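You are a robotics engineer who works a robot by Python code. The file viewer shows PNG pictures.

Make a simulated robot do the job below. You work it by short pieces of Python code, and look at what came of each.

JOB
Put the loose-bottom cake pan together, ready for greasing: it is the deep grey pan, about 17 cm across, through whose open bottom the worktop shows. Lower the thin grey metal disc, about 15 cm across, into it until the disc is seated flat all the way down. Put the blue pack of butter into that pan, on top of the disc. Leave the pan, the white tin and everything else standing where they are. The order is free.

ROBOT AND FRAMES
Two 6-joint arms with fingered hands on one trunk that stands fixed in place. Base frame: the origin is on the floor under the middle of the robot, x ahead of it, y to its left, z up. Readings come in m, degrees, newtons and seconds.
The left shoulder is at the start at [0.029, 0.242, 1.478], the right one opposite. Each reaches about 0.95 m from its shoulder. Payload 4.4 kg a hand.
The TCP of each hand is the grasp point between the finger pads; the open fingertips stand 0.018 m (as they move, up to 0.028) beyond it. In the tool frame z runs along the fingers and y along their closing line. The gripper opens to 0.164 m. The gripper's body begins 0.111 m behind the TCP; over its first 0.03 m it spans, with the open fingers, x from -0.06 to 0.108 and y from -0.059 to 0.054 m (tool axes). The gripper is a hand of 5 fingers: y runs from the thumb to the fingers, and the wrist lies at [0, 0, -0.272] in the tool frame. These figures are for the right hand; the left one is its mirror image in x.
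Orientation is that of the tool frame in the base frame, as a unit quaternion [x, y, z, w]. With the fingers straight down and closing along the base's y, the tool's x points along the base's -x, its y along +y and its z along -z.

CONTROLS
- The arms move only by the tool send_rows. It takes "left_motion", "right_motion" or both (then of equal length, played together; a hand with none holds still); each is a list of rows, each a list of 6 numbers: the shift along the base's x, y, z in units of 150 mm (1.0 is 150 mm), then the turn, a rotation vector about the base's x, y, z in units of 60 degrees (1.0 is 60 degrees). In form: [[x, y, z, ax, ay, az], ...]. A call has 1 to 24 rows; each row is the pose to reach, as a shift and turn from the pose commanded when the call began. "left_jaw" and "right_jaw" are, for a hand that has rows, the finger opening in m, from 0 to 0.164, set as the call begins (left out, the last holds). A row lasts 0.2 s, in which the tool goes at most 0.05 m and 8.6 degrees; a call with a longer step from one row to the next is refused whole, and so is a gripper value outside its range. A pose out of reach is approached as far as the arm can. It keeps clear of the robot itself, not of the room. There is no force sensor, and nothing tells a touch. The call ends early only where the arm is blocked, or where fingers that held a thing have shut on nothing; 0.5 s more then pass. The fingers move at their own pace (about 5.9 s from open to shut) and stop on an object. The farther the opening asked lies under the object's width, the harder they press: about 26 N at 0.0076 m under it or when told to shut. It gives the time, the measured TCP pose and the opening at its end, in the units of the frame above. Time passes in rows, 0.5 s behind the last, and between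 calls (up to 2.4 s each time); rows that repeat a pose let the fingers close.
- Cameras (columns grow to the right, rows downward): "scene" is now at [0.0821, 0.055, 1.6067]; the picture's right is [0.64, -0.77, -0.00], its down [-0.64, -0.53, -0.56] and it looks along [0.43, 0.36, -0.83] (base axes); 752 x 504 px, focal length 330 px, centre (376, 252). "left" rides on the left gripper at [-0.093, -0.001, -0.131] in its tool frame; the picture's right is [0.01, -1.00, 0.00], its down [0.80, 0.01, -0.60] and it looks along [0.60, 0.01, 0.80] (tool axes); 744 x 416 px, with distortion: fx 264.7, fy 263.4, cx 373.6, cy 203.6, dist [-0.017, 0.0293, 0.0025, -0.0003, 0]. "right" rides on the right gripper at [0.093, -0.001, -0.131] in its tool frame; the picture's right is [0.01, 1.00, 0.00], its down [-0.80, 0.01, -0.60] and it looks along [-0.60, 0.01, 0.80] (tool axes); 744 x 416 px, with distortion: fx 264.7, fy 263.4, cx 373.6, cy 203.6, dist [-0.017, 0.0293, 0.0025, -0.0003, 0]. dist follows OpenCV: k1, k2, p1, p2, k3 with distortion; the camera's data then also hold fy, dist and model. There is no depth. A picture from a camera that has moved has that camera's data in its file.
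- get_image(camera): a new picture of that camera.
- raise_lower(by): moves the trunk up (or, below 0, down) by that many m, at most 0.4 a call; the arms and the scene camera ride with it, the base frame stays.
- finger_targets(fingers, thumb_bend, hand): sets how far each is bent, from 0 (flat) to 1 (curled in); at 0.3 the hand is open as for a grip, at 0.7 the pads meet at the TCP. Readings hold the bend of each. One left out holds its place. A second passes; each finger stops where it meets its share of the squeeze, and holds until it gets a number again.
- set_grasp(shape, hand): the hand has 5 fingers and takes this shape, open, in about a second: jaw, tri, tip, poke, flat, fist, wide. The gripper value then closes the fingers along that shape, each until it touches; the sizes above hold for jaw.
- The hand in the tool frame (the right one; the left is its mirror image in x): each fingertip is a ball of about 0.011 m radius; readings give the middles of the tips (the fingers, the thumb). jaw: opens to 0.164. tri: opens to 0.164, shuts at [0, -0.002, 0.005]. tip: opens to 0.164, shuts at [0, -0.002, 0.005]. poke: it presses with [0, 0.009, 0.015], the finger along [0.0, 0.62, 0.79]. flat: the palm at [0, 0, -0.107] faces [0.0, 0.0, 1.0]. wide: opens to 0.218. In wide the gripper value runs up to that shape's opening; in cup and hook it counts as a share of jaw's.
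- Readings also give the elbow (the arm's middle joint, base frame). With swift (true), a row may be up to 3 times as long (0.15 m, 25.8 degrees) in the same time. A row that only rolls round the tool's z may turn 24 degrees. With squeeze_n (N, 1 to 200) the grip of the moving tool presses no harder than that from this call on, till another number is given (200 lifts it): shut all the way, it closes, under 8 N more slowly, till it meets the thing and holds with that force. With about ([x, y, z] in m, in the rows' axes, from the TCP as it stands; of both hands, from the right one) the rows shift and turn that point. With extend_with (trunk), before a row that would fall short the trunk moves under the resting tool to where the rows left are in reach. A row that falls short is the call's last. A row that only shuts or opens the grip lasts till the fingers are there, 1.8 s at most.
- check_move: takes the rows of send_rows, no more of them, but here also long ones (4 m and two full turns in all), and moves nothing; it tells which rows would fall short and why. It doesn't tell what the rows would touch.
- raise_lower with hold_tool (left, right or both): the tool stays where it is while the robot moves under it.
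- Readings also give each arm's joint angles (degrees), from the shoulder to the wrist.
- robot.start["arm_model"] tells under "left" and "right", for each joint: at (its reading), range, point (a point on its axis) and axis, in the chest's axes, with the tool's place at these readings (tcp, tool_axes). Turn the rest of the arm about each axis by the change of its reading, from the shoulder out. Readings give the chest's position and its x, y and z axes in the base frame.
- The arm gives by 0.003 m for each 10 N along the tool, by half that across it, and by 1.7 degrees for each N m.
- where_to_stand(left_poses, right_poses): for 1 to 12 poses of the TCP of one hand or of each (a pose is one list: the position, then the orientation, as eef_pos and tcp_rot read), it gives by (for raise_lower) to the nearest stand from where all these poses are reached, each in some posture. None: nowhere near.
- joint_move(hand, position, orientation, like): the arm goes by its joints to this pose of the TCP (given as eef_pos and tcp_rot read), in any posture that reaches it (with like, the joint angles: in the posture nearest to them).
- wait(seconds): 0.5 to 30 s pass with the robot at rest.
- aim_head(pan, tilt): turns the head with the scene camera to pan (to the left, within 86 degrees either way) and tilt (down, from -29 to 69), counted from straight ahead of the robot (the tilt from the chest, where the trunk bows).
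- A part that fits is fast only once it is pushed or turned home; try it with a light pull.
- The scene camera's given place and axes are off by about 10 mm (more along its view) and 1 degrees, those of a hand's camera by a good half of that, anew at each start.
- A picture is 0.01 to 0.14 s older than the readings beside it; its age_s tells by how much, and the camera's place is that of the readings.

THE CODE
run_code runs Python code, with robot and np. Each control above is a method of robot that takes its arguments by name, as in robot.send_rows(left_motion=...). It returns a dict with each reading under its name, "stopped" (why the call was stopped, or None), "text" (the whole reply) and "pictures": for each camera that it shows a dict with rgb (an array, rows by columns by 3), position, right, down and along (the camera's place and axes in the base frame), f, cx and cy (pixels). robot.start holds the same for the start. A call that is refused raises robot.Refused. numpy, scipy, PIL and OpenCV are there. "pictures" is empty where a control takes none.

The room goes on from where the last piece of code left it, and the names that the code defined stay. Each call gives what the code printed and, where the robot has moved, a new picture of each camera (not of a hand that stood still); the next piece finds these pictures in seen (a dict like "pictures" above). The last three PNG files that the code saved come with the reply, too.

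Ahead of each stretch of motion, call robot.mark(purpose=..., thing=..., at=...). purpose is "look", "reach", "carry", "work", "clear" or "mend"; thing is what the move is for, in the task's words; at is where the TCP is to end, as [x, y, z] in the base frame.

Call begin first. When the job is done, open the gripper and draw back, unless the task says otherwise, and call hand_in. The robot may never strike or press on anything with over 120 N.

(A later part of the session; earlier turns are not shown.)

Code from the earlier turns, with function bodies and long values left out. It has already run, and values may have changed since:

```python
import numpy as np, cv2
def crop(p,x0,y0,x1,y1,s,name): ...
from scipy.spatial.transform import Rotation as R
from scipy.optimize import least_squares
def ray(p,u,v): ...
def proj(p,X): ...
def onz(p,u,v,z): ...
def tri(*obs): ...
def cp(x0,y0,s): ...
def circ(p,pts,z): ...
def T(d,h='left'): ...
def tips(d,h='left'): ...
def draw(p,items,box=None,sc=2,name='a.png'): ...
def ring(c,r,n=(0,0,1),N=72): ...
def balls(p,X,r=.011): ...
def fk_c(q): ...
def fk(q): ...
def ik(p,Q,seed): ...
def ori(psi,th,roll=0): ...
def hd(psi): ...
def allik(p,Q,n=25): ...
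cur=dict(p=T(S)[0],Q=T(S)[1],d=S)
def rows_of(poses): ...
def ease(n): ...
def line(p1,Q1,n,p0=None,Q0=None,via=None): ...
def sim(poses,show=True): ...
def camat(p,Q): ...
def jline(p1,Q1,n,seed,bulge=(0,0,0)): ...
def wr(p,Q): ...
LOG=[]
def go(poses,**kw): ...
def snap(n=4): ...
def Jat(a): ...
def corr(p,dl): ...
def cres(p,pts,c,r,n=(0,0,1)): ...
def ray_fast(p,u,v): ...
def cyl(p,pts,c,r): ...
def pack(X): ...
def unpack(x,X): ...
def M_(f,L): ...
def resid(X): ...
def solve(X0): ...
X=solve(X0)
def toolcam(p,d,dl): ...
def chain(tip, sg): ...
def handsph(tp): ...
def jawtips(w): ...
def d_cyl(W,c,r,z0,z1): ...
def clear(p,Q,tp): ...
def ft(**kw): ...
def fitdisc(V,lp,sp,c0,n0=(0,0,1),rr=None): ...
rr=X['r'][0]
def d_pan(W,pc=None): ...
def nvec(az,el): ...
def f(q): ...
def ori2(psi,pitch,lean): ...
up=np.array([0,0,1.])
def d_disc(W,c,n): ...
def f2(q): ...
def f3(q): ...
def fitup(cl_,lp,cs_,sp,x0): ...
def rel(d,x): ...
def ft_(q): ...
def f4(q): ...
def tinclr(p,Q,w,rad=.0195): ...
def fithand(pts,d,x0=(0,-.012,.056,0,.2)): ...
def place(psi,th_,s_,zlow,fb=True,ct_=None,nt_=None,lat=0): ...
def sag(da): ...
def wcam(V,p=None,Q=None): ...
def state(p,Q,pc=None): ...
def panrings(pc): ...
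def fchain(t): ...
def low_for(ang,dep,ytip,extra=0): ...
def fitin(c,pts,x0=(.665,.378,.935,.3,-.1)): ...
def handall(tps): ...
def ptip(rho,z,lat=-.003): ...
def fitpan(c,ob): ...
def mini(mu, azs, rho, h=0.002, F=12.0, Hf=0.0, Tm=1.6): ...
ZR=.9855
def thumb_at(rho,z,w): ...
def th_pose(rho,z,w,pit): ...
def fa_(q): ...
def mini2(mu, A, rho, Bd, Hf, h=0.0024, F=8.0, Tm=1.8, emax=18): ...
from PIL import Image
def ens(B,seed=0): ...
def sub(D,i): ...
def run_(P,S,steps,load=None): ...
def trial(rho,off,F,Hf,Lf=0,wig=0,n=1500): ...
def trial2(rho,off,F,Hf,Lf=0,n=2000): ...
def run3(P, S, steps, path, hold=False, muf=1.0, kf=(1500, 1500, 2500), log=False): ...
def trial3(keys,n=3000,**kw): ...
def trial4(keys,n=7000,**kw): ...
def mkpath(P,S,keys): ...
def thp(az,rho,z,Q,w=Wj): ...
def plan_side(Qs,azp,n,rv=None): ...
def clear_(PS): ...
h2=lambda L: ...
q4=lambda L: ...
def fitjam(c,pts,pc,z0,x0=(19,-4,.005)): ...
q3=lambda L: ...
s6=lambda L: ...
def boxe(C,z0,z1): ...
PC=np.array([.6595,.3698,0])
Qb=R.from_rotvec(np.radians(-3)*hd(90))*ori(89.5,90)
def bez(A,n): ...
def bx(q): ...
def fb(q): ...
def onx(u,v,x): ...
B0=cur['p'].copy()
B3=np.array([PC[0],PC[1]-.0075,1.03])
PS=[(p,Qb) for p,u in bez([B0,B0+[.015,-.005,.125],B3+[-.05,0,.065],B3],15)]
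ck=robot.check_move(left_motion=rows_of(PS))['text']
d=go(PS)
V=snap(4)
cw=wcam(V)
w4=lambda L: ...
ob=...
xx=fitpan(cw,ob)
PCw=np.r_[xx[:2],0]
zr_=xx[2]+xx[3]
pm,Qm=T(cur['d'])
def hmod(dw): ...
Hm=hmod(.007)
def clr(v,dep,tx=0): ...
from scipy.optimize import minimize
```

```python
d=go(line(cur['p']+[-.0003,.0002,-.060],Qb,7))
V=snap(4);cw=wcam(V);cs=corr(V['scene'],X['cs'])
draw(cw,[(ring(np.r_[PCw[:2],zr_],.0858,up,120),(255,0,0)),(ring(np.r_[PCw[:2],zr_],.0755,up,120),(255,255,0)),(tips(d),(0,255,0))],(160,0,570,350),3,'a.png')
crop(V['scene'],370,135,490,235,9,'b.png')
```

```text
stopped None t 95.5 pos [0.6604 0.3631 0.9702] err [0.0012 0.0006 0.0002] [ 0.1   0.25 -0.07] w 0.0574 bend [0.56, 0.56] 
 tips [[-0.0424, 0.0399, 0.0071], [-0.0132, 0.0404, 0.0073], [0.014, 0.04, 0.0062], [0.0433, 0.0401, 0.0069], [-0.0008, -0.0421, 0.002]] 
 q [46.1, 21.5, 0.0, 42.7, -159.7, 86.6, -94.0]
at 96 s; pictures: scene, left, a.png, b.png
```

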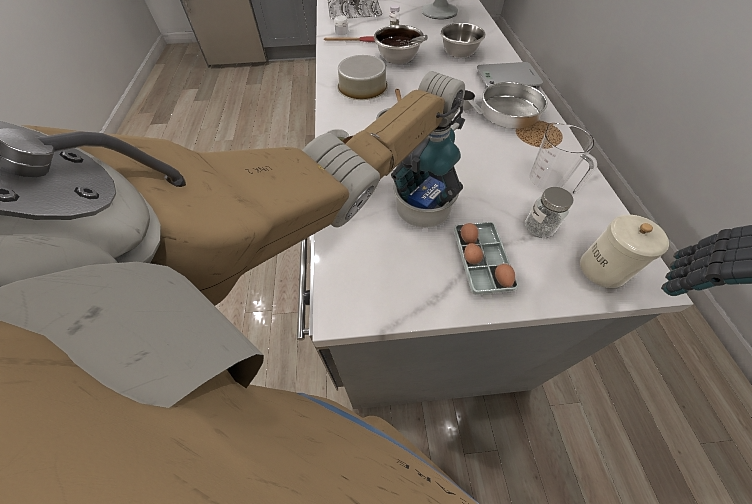

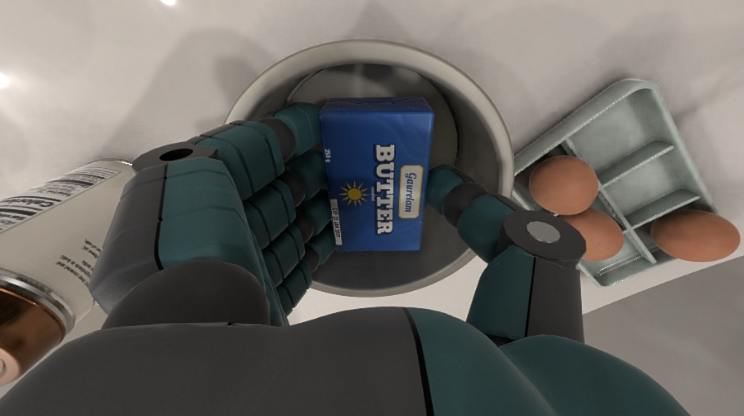

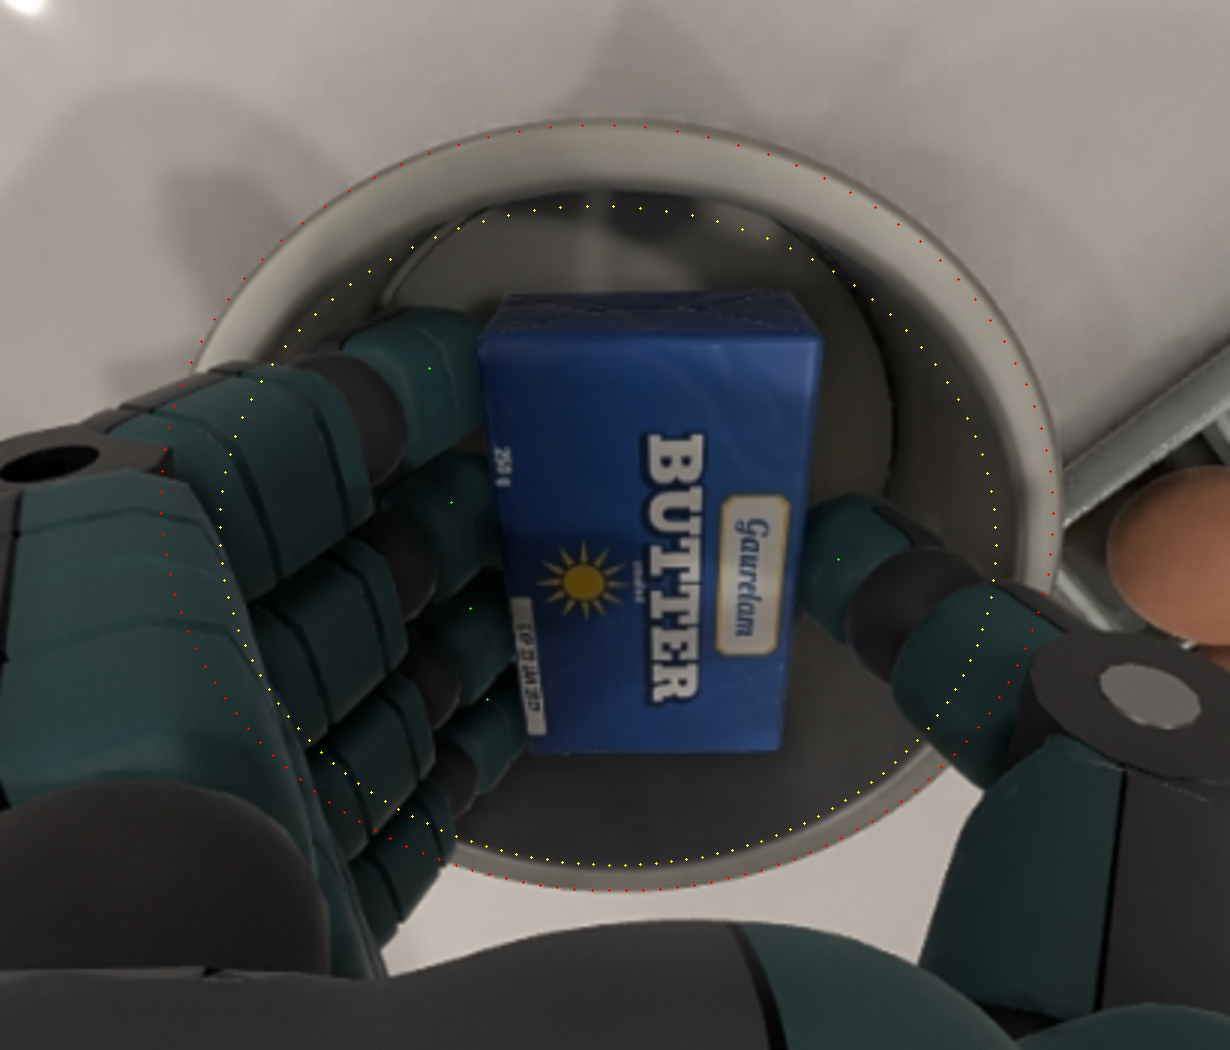

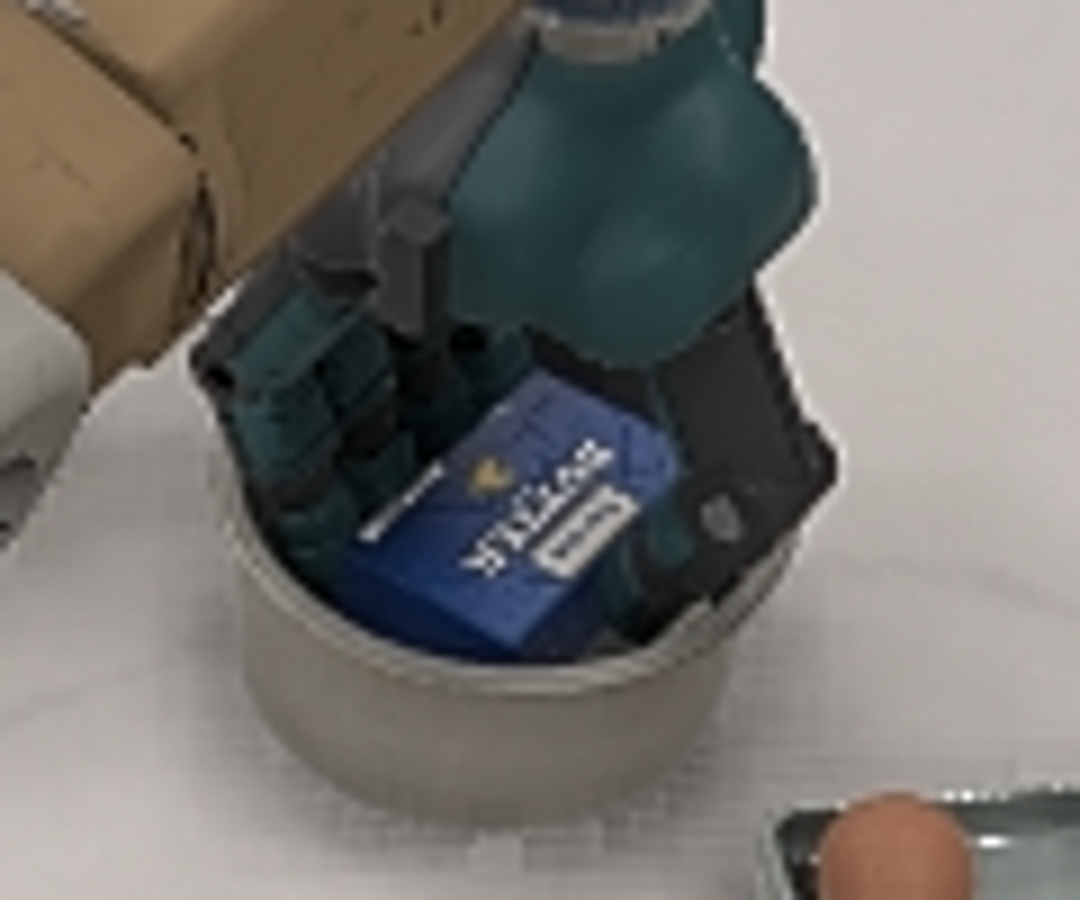

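```python
PEND=np.array([.54,.34,1.13])
robot.mark(purpose='clear',thing='blue pack of butter',at=list(map(float,PEND)))
pe=cur['p']+[.0008,-.0004,-.002]
d=go([(pe+[0,0,.0005],Qb),(pe,Qb)],left_jaw=.064)
V=snap(2);crop(V['scene'],370,135,490,235,9,'b.png')
```

```text
stopped None t 96.4 pos [0.6603 0.3627 0.9689] err [0.0003 0.0006 0.0009] [-0.01  0.14 -0.07] w 0.0583 bend [0.56, 0.56] 
 tips [[-0.0434, 0.0416, 0.0065], [-0.0146, 0.041, 0.0073], [0.0139, 0.0413, 0.0071], [0.0432, 0.0409, 0.0068], [-0.0005, -0.0422, 0.0029]] 
 q [46.6, 21.5, 0.0, 41.4, -159.7, 85.9, -94.2]
at 96 s; pictures: scene, b.png
```

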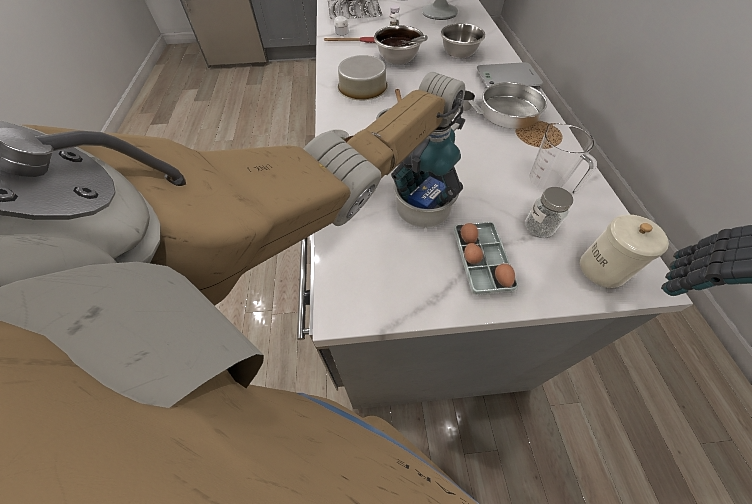

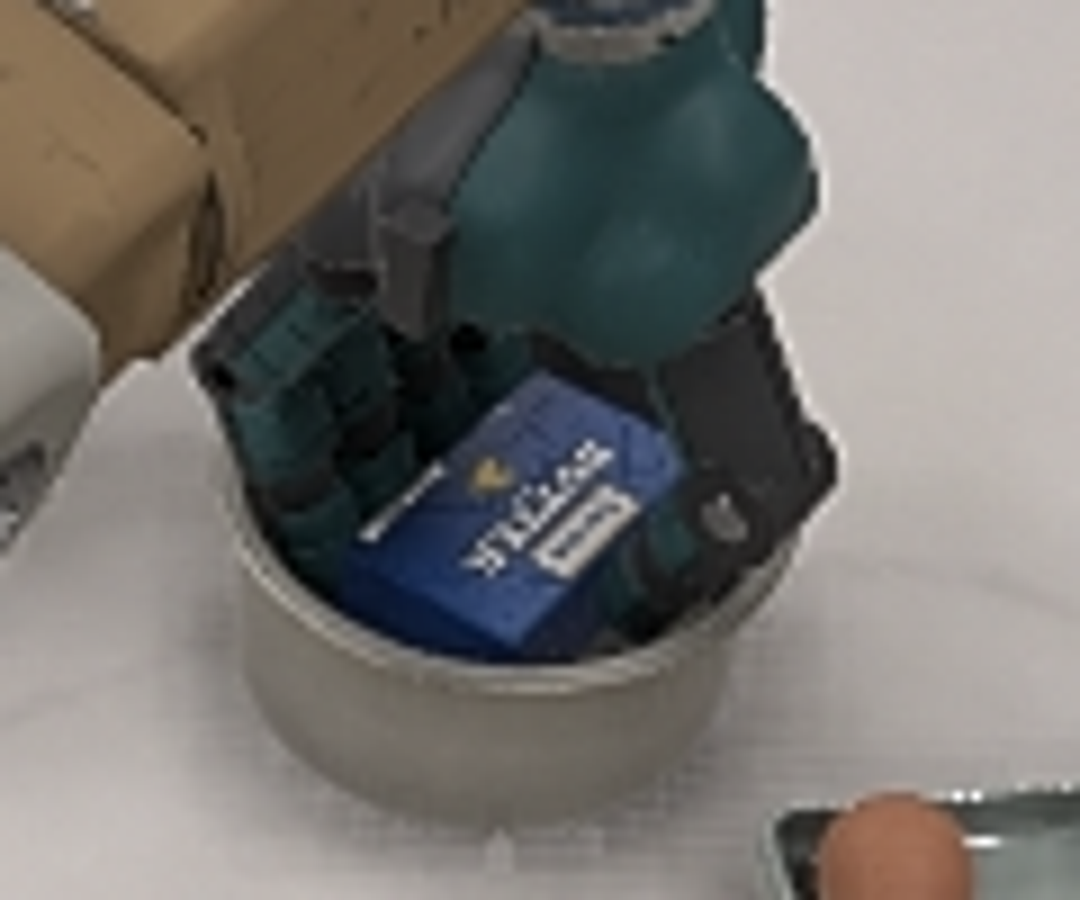

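```python
V=snap(2);crop(V['scene'],370,135,490,235,9,'b.png');crop(V['left'],160,0,570,350,3,'a.png');print(robot.get_image(camera='left')['text'][:400])
```

```text
taken
at 96 s; pictures: b.png, a.png
```

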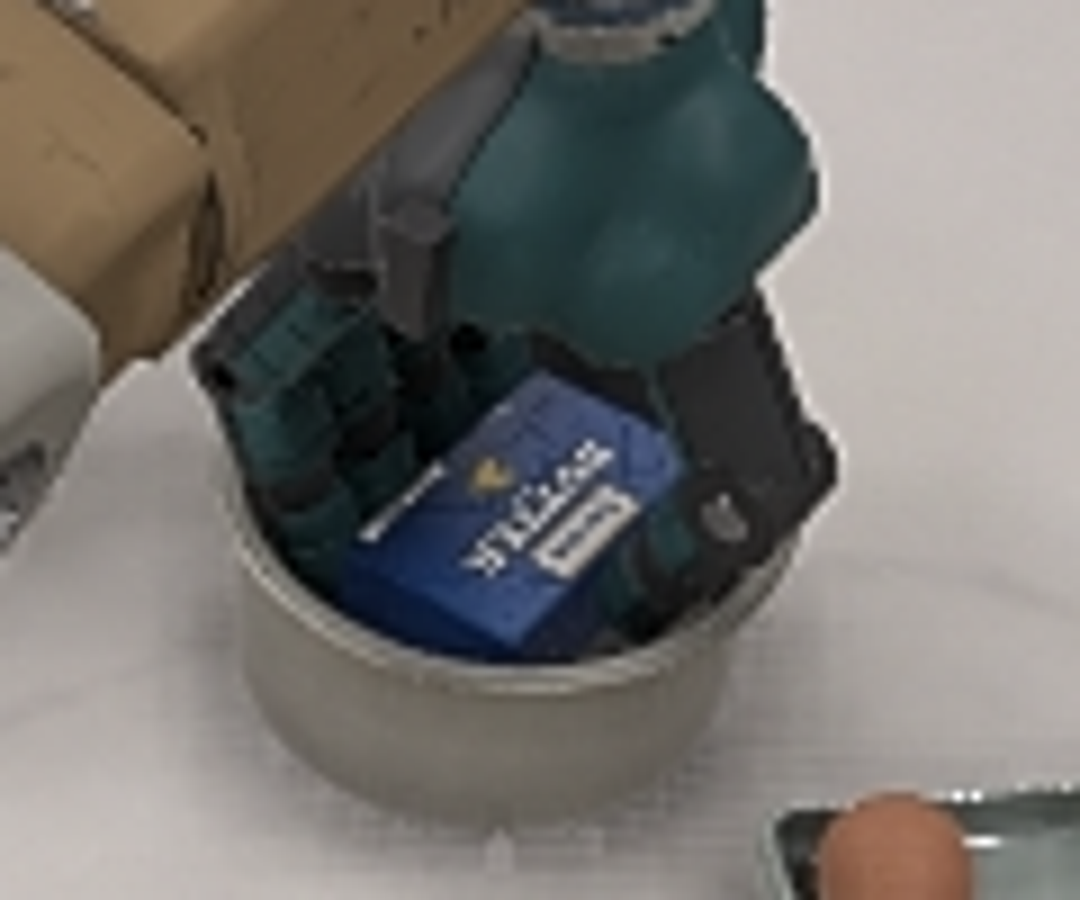

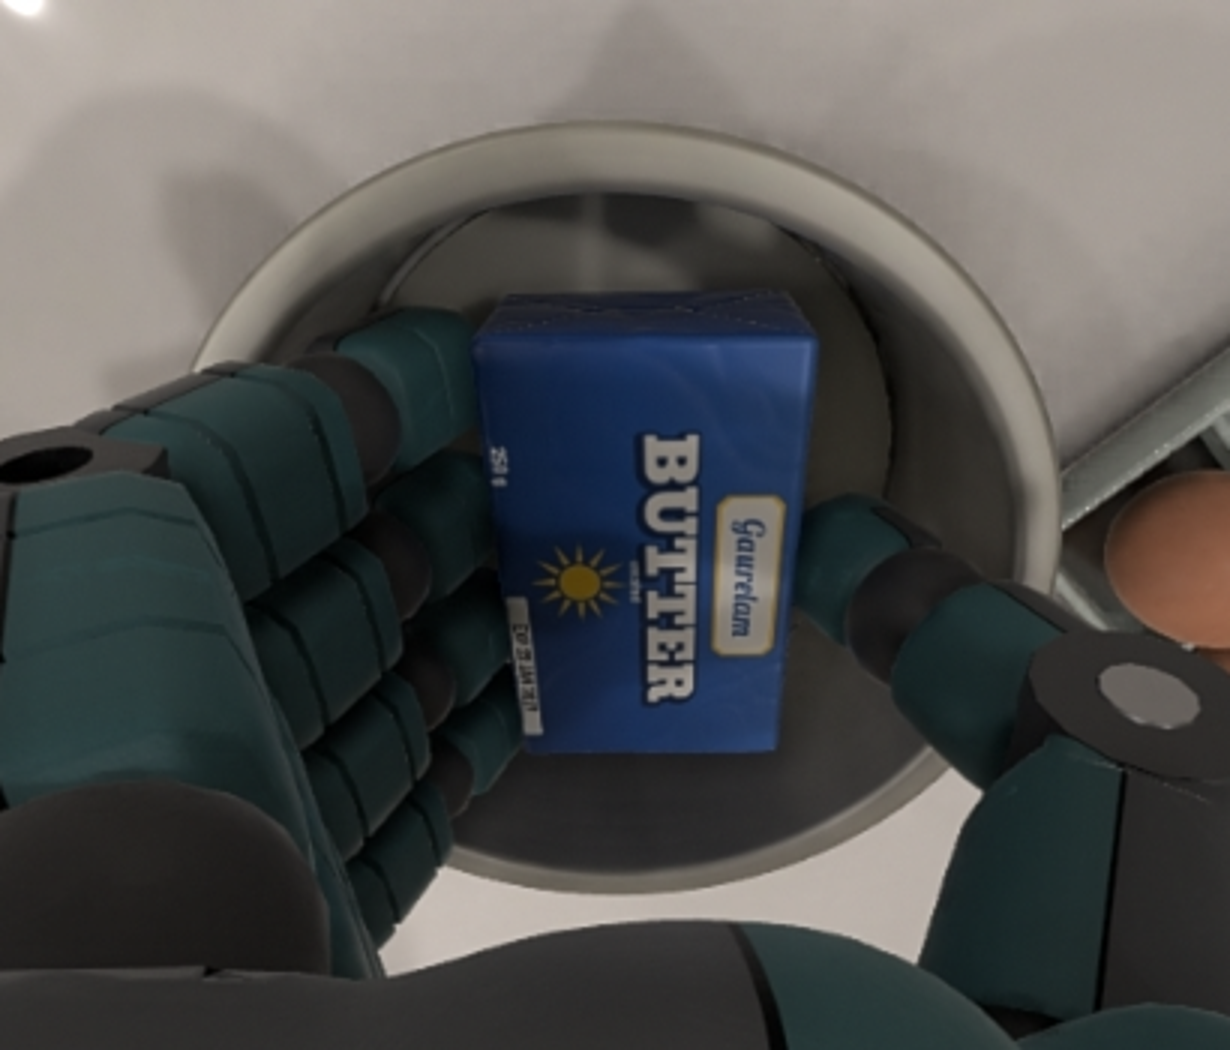

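```python
print([(l['d']['time']) for l in LOG[-5:]]);print(cur['d']['text'][:900])
A_,B_,C_=[LOG[i]['scene']['rgb'].astype(np.float32).mean(2) for i in (-4,-3,-1)]
def shift(a,b,box):
    x0,y0,x1,y1=box;m=np.zeros(a.shape,np.uint8);m[y0:y1,x0:x1]=1
    return cv2.findTransformECC(a,b,np.eye(2,3,dtype=np.float32),cv2.MOTION_TRANSLATION,(3,100,1e-6),m,3)[1][:,2].round(2)
for nm,box in (('pan',(396,210,456,232)),('eggs',(455,225,520,295)),('flour',(580,210,670,290))): print(nm,shift(A_,B_,box),shift(B_,C_,box))
A_,B_,C_=[LOG[i]['left']['rgb'].astype(np.float32).mean(2) for i in (-4,-3,-1)]
for nm,box in (('pan',(230,30,520,62)),('panR',(470,80,512,165)),('eggs',(520,80,740,200)),('tin',(0,160,110,330)),('butter',(335,130,425,240)),('thumb',(432,160,500,250)),('fing',(225,122,315,250))): print(nm,shift(B_,C_,box), shift(A_,B_,box) if nm in('butter','thumb','fing') else '')
Image.fromarray(np.clip(128+4*(C_-B_),0,255).astype(np.uint8)).resize((1488,832)).save('a.png')
```

```text
[90.3, 93.8, 95.5, 96.4, 96.4]
time: 96.4
left_eef_pos: [0.6603, 0.3627, 0.9689]
left_tcp_rot: [0.005, 1.0, 0.0, 0.025]
left_gripper_width: 0.0583
left_shape: tri
left_bend: [0.56, 0.56]
left_fingertips: [[-0.0434, 0.0416, 0.0065], [-0.0146, 0.041, 0.0073], [0.0139, 0.0413, 0.0071], [0.0432, 0.0409, 0.0068], [-0.0005, -0.0422, 0.0029]]
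left_joint angles: [46.6, 21.5, 0.0, 41.4, -159.7, 85.9, -94.2]
left_elbow: [0.3134, 0.3323, 1.2818]
right_eef_pos: [0.662, -0.2412, 1.1013]
right_tcp_rot: [0.0, 1.0, -0.002, -0.001]
right_gripper_width: 0.1638
right_shape: jaw
right_bend: [0.3, 0.3]
right_fingertips: [[0.0432, 0.0931, 0.0073], [0.0145, 0.0933, 0.0072], [-0.0138, 0.0931, 0.0066], [-0.0429, 0.0929, 0.0074], [0.0005, -0.0963, 0.0043]]
right_joint angles: [52.7, 14.1, 0.0, 58.2, 16.1, -109.2, -82.0]
right_elbow: [0.3374, -0.2761, 1.3006]
left joints allow a turn about the tool's z of: [70.0, -260.0]
trunk travel left (down
pan [1.   0.35] [ 0.66 -0.09]
eggs [ 0.22 -0.03] [-0.05 -0.19]
flour [0.03 0.05] [-0.19 -0.13]
pan [-0.86  0.96] 
panR [-0.51  1.2 ] 
eggs [-0.92  1.24] 
tin [-2.13  1.53] 
butter [-1.4   0.07] [-0.03  0.01]
thumb [-0.68  0.09] [-0.61 -0.83]
fing [-1.41  0.18] [0.06 0.19]
at 96 s; pictures: a.png
```

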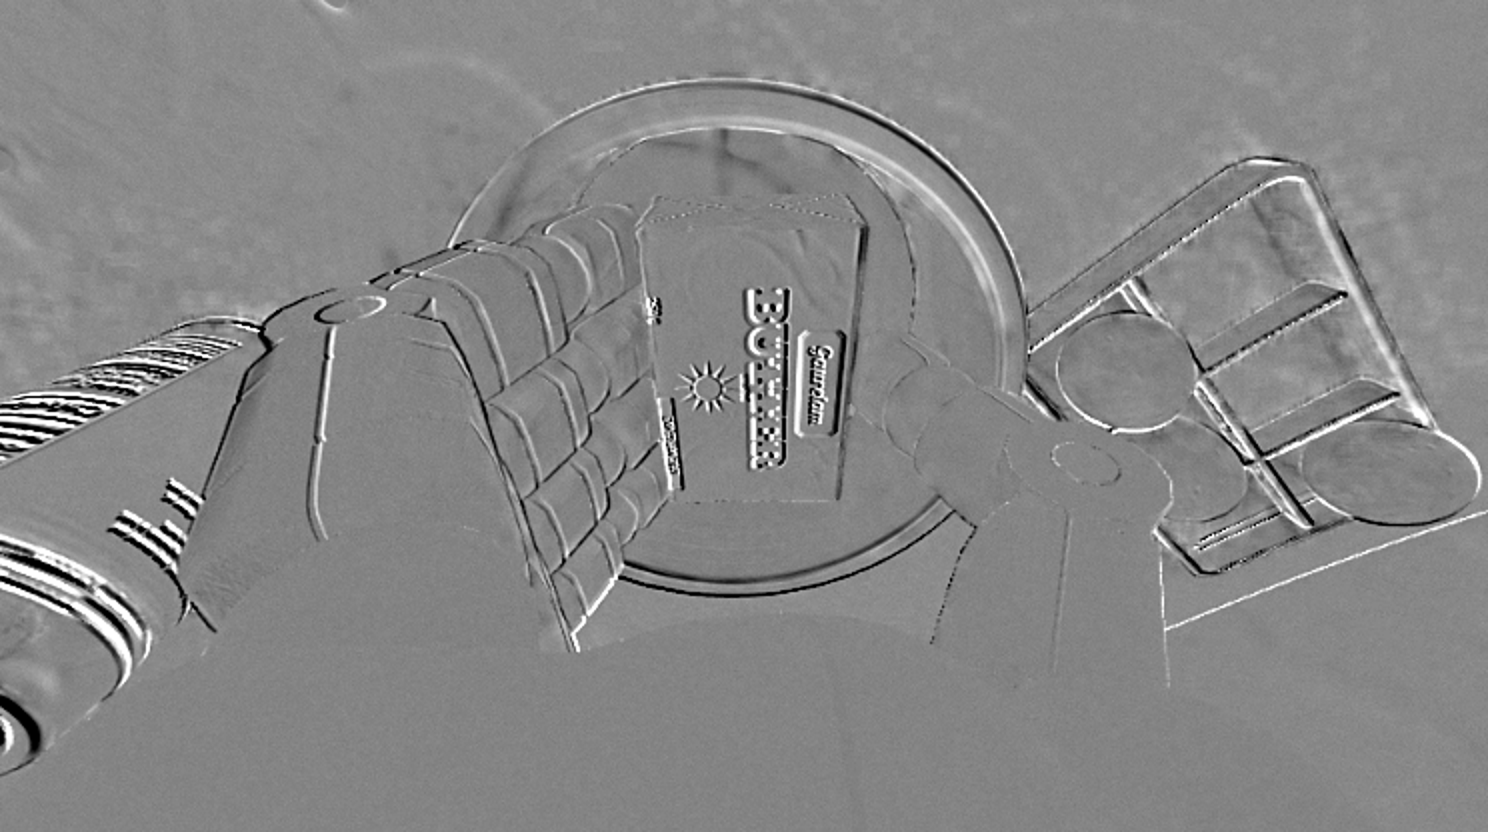

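```python
pe=cur['p'].copy();robot.mark(purpose='mend',thing='blue pack of butter',at=list(map(float,pe+[0,.0005,.008])))
d=go([(pe+[0,.0005*z/.008,z],Qb) for z in (.0004,.0009,.0015,.0045,.008)],left_jaw=.051,squeeze_n=18)
V=snap(3);cw=wcam(V);crop(V['scene'],370,135,490,235,9,'b.png')
draw(cw,[(ring(np.r_[PCw[:2],zr_],.0858,up,120),(255,0,0)),(tips(d),(0,255,0))],(160,0,570,350),3,'a.png')
```

```text
stopped None t 98.1 pos [0.6618 0.362  0.9746] err [ 0.0018 -0.0006 -0.0014] [ 0.1   0.25 -0.07] w 0.0573 bend [0.56, 0.56] 
 tips [[-0.0434, 0.0416, 0.0065], [-0.0146, 0.041, 0.0073], [0.0139, 0.0413, 0.0071], [0.0432, 0.0409, 0.0068], [-0.0005, -0.0422, 0.0029]] 
 q [46.4, 21.7, 0.0, 42.9, -159.7, 87.1, -93.9]
at 98 s; pictures: scene, left, b.png, a.png
```

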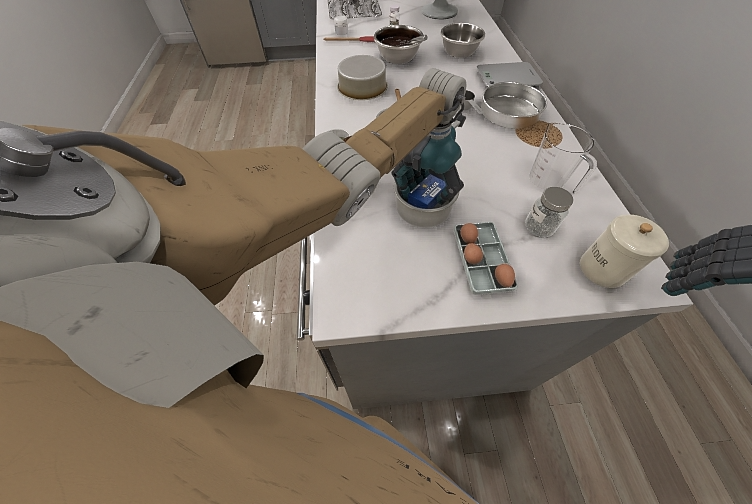

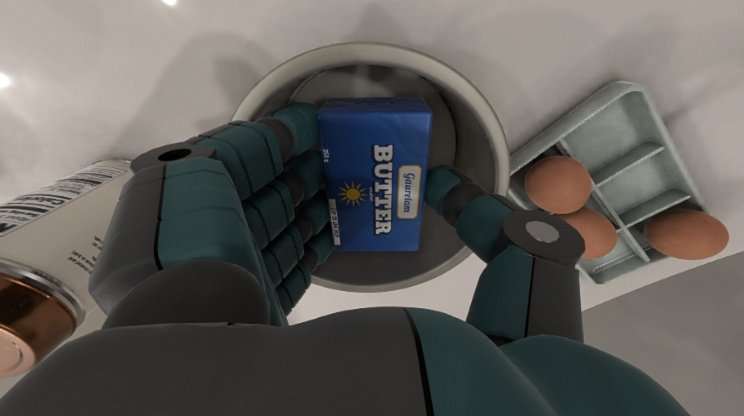

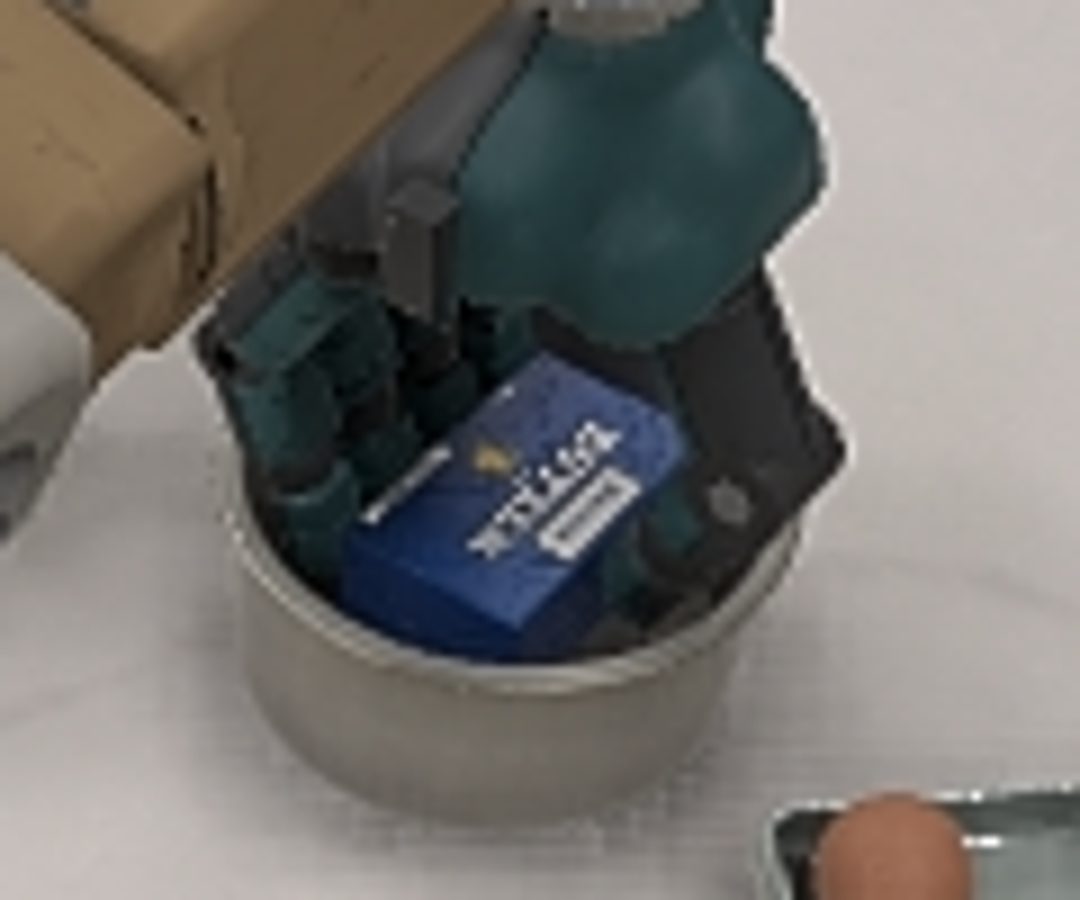

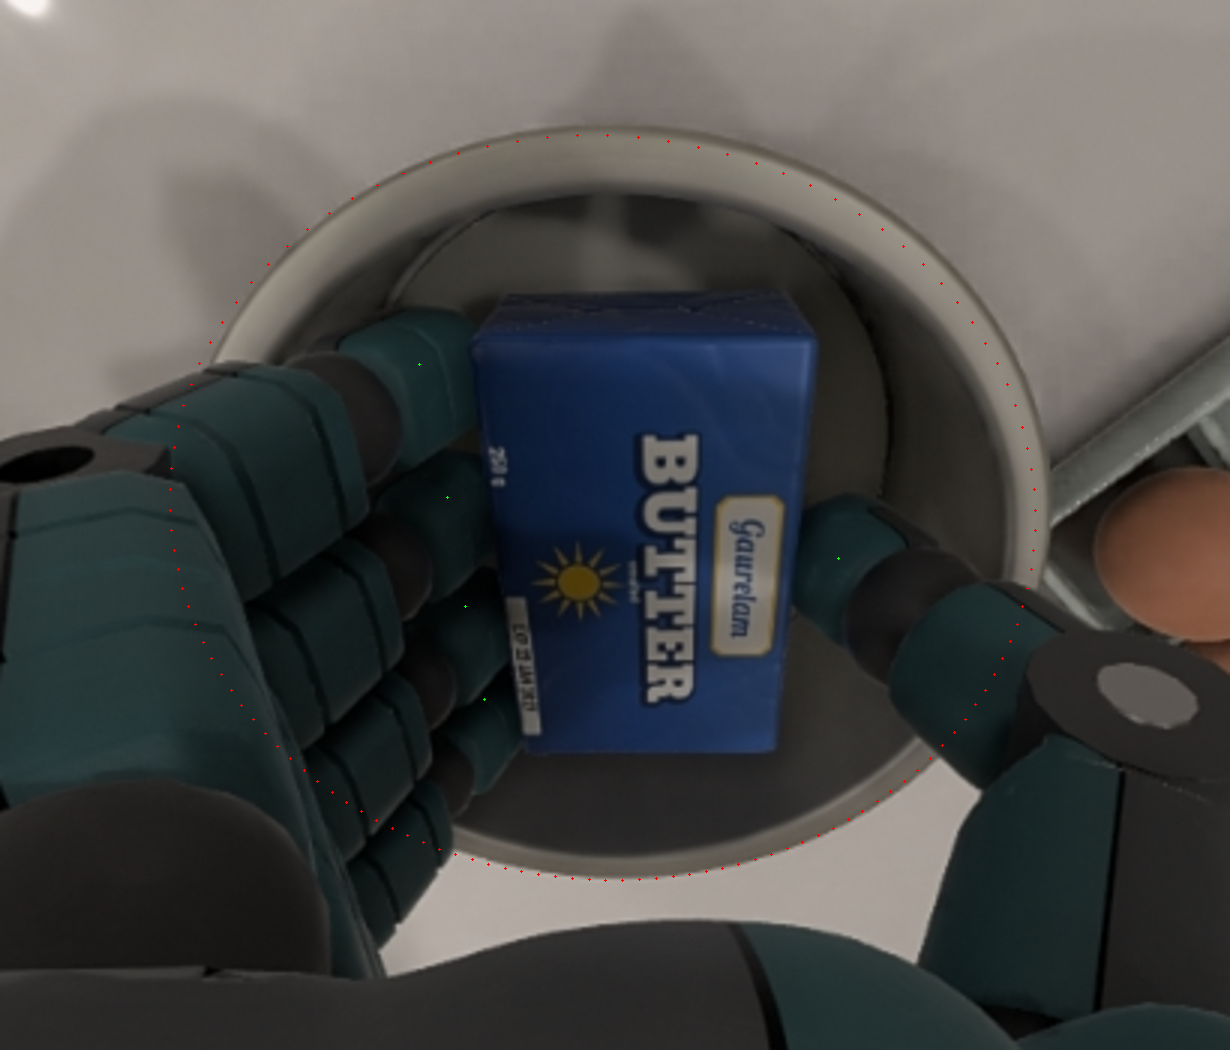

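```python
robot.mark(purpose='clear',thing='blue pack of butter',at=list(map(float,PEND)))
d=go([(cur['p'].copy(),Qb)],left_jaw=.0635)
V=snap(2);crop(V['scene'],370,135,490,235,9,'b.png');crop(V['left'],160,0,570,350,3,'a.png')
```

```text
stopped None t 99.7 pos [0.6609 0.3619 0.9773] err [ 0.0009 -0.0007  0.0013] [ 0.22  0.13 -0.07] w 0.0623 bend [0.55, 0.55] 
 tips [[-0.0434, 0.0428, 0.0066], [-0.0137, 0.0431, 0.0071], [0.0143, 0.0435, 0.0073], [0.0429, 0.0431, 0.007], [0.0002, -0.0454, 0.003]] 
 q [46.1, 21.6, 0.0, 43.7, -159.8, 87.5, -93.6]
at 100 s; pictures: scene, left, b.png, a.png
```

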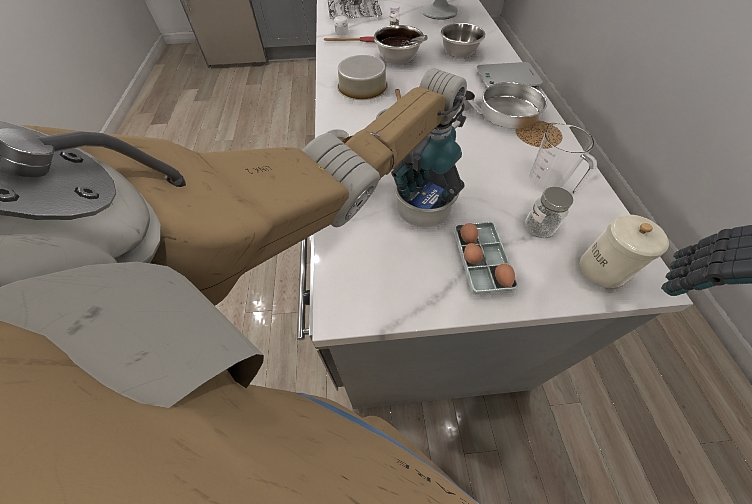

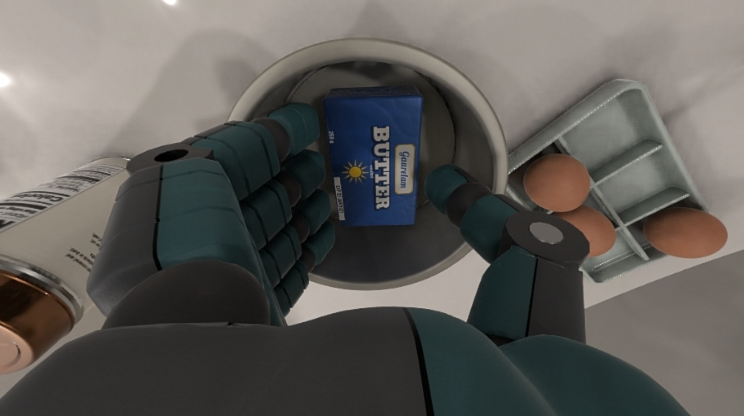

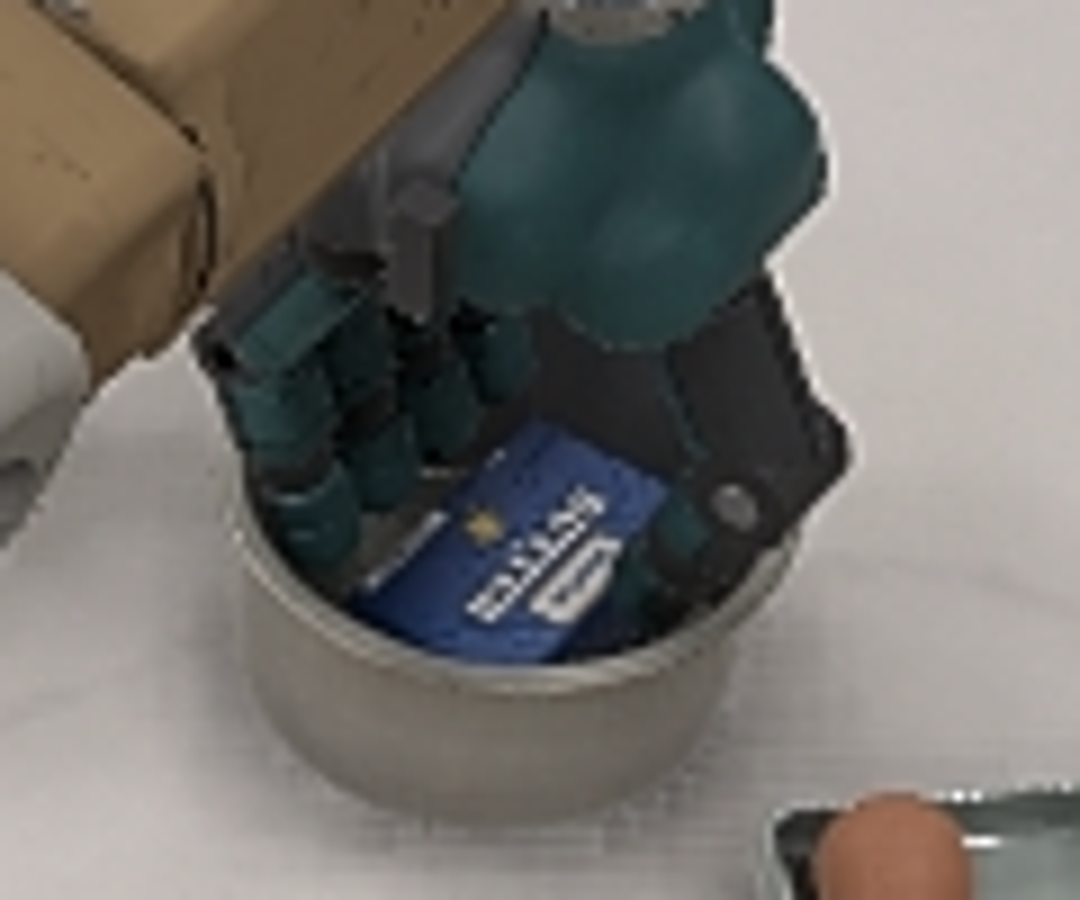

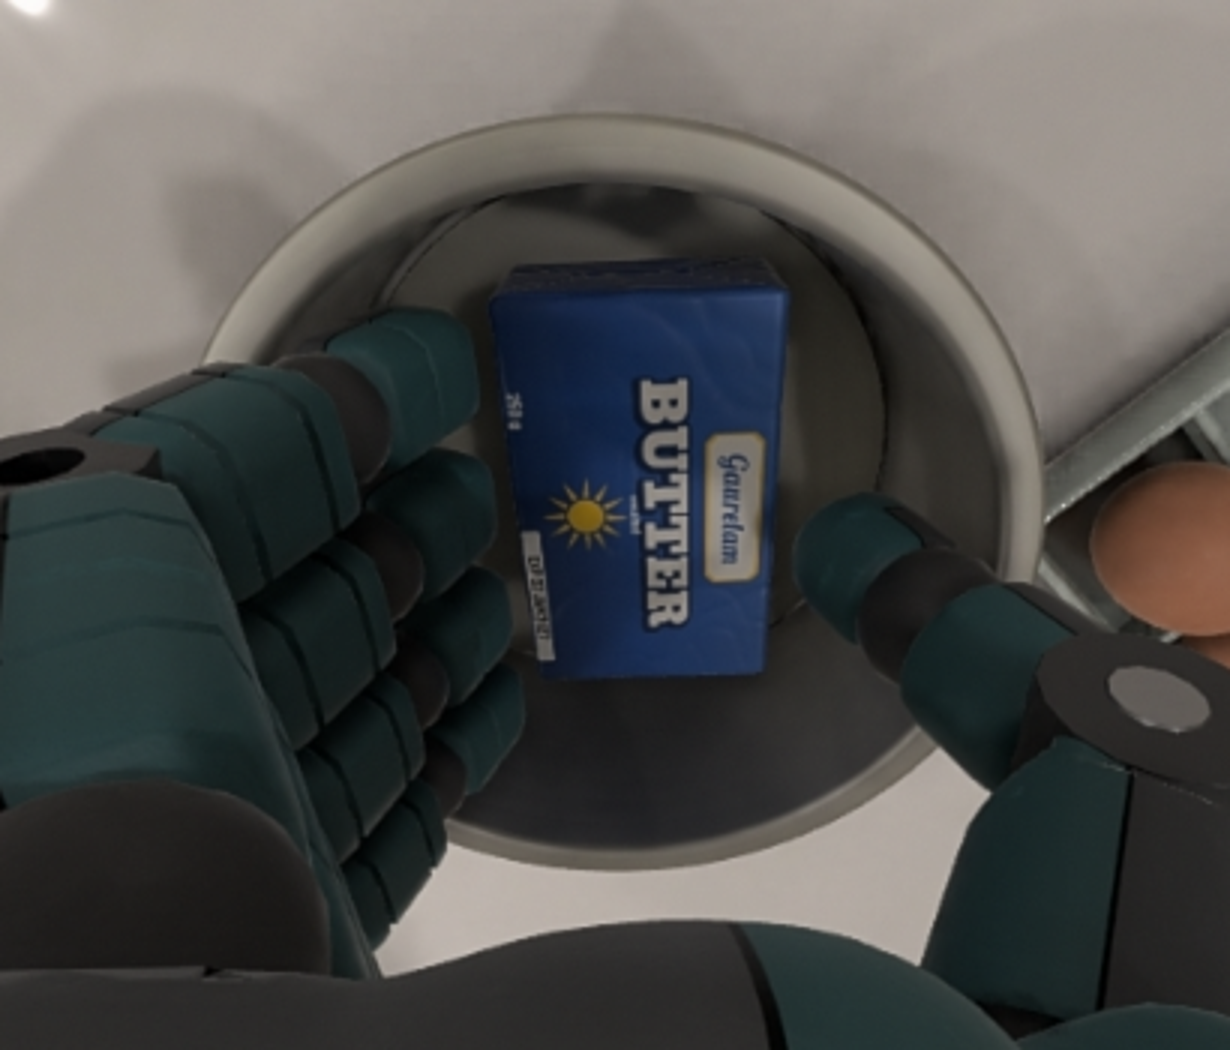

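```python
pe=cur['p'].copy()
d=go([(pe+[0,0,z],Qb) for z in (.0005,.002,.008,.025,.05)],left_jaw=.057)
Vm=snap(3);cm=wcam(Vm)
draw(cm,[(ring(np.r_[PCw[:2],zr_],.0858,up,120),(255,0,0))],(220,10,520,290),4,'c.png')
print(shift(LOG[-2]['scene']['rgb'].astype(np.float32).mean(2),Vm['scene']['rgb'].astype(np.float32).mean(2),(396,210,456,232)))
```

```text
stopped None t 101.4 pos [0.6574 0.3622 1.025 ] err [-0.0026 -0.0004 -0.001 ] [0.33 0.13 0.05] w 0.0564 bend [0.56, 0.56] 
 tips [[-0.0432, 0.0386, 0.0065], [-0.0141, 0.0392, 0.0072], [0.0139, 0.0392, 0.0075], [0.0423, 0.0392, 0.0067], [0.0005, -0.0427, 0.0022]] 
 q [45.4, 23.3, 0.0, 53.2, -158.5, 96.0, -91.5]
[ 0.04 -0.16]
at 101 s; pictures: scene, left, c.png
```

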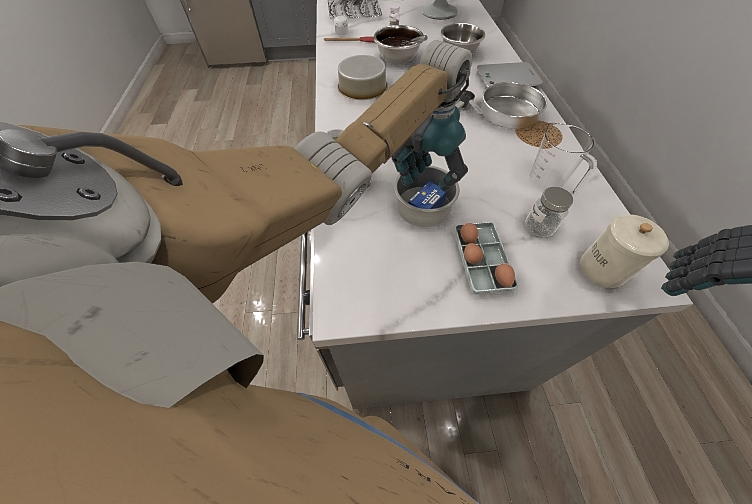

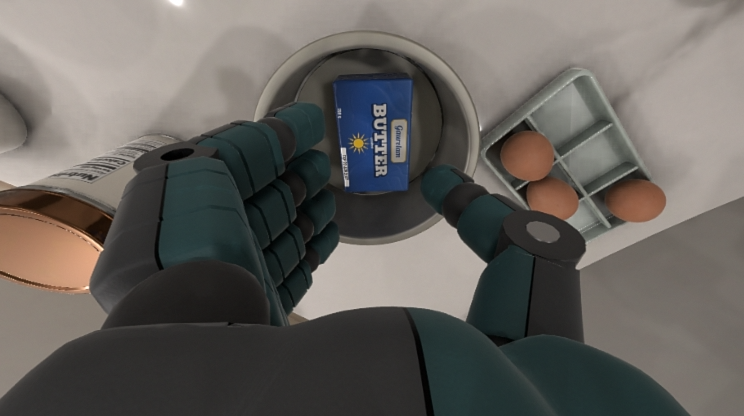

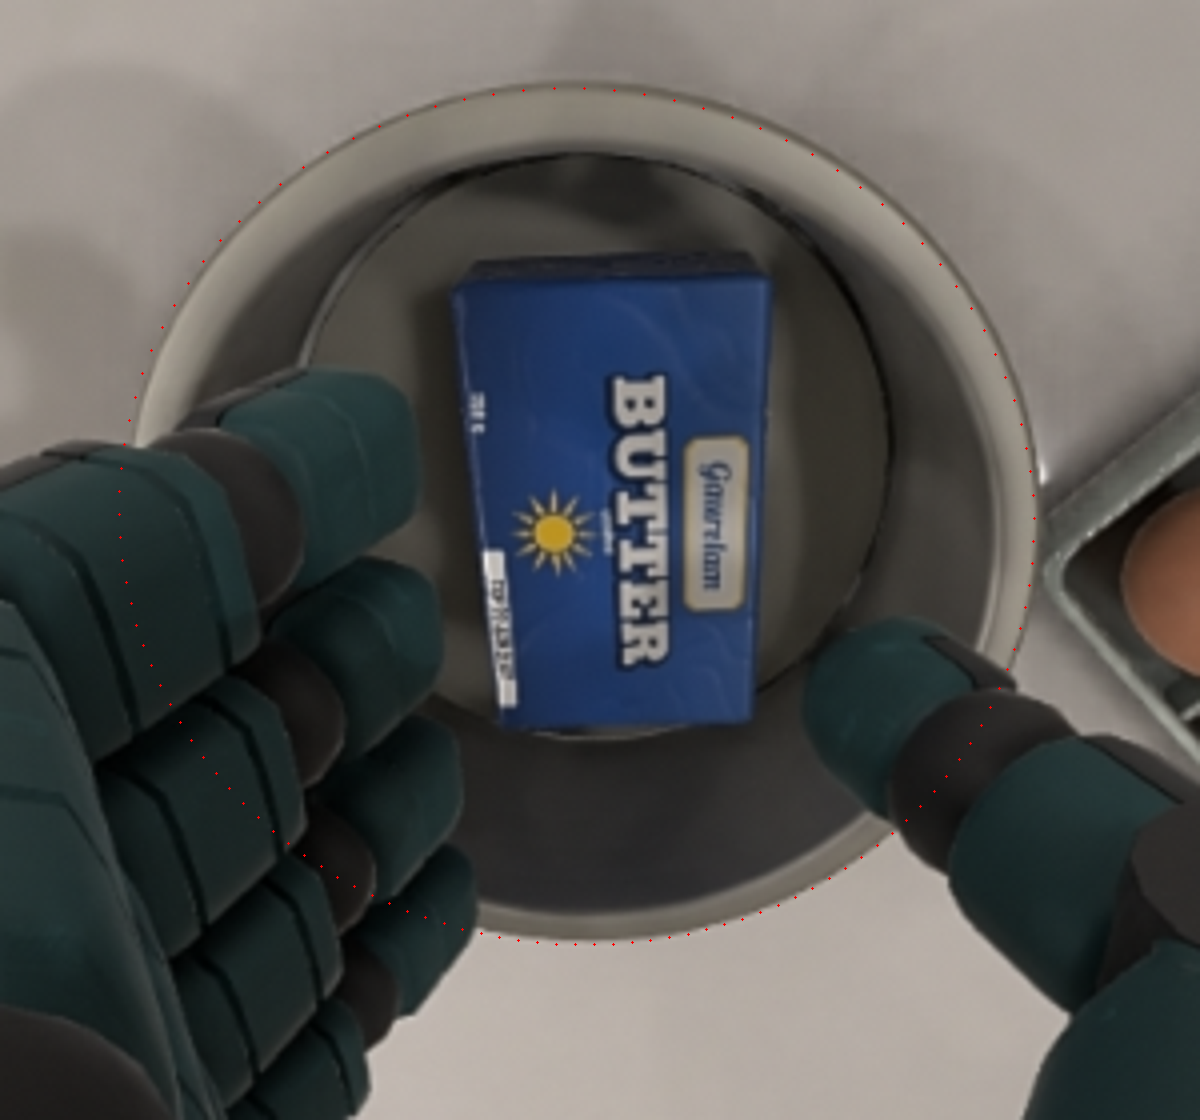

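```python
PS=line(PEND,R.from_euler('y',-10,degrees=True)*Qb,8,via=cur['p']+[-.01,0,.08])
ck=robot.check_move(left_motion=rows_of(PS))['text'];print(ck[:100]);assert ck.startswith('every row')
d=go(PS,left_jaw=.13)
V=snap(4);cw=wcam(V);cs=corr(V['scene'],X['cs'])
m4=lambda L:[(220+u/4-.5,10+v/4-.5) for u,v in L]
xx=fitpan(cm,dict(rout=m4([(136,440),(165,335),(230,235),(330,150),(450,96),(580,80),(710,96),(830,152),(935,245),(1005,355),(1037,470),(1036,580),(1012,668),(893,830),(780,903),(660,938),(560,942),(480,930)])))
o=least_squares(lambda q:cres(cm,m4([(313,362),(350,280),(420,207),(500,168),(590,156),(690,175),(780,226),(850,305),(885,400),(886,500),(855,595),(790,675),(590,738),(450,706)]),q,rr),[*xx[:2],.912],x_scale=.01);print('disc',(o.x-xx[:3]).round(4),np.sqrt((o.fun**2).mean()).round(2))
ub=np.array(m4([(452,286),(773,272),(753,722),(500,728)]))
o=least_squares(lambda q:(proj(cm,bx([*q[:3],.0978,.0604,q[3],0])[0])-ub).ravel(),[.66,.36,0,.95],x_scale=[.01,.01,1,.01]);print('butter',(o.x[:2]-xx[:2]).round(4),(o.x[3]-xx[2]).round(4),o.fun.round(1))
s0=robot.start['pictures']['scene']['rgb'];print(robot.start['pictures']['scene']['along'],V['scene']['along'])
Image.fromarray(np.concatenate([s0[20:320,290:690],V['scene']['rgb'][20:320,290:690]],1)).resize((1600,600),Image.LANCZOS).save('a.png')
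```

```text
every row is in reach
left fingertips at the last pose, as now bent (base frame): [[0.583, 0.378, 1.
stopped None t 104.2 pos [0.5374 0.3388 1.1315] err [-0.0026 -0.0012  0.0015] [-0.07  0.26  0.15] w 0.1308 bend [0.38, 0.38] 
 tips [[-0.0426, 0.0753, 0.0068], [-0.0145, 0.0764, 0.0071], [0.0138, 0.0763, 0.0073], [0.0432, 0.0756, 0.0072], [-0.0001, -0.0793, 0.004]] 
 q [25.5, 31.0, 0.0, 106.7, -146.1, 115.3, -73.6]
[0.6579 0.3683 0.9084 0.076  0.0858 0.077  0.077  0.0746 0.065 ] 0.45
disc [-0.0005 -0.0003  0.006 ] 0.52
butter [ 0.0055 -0.0068] 0.0466 [-0.3 -0.2  0.1  0.4  0.2 -0.2 -0.   0. ]
[ 0.4272  0.3591 -0.8298] [ 0.4269  0.3602 -0.8294]
at 104 s; pictures: scene, left, a.png
```

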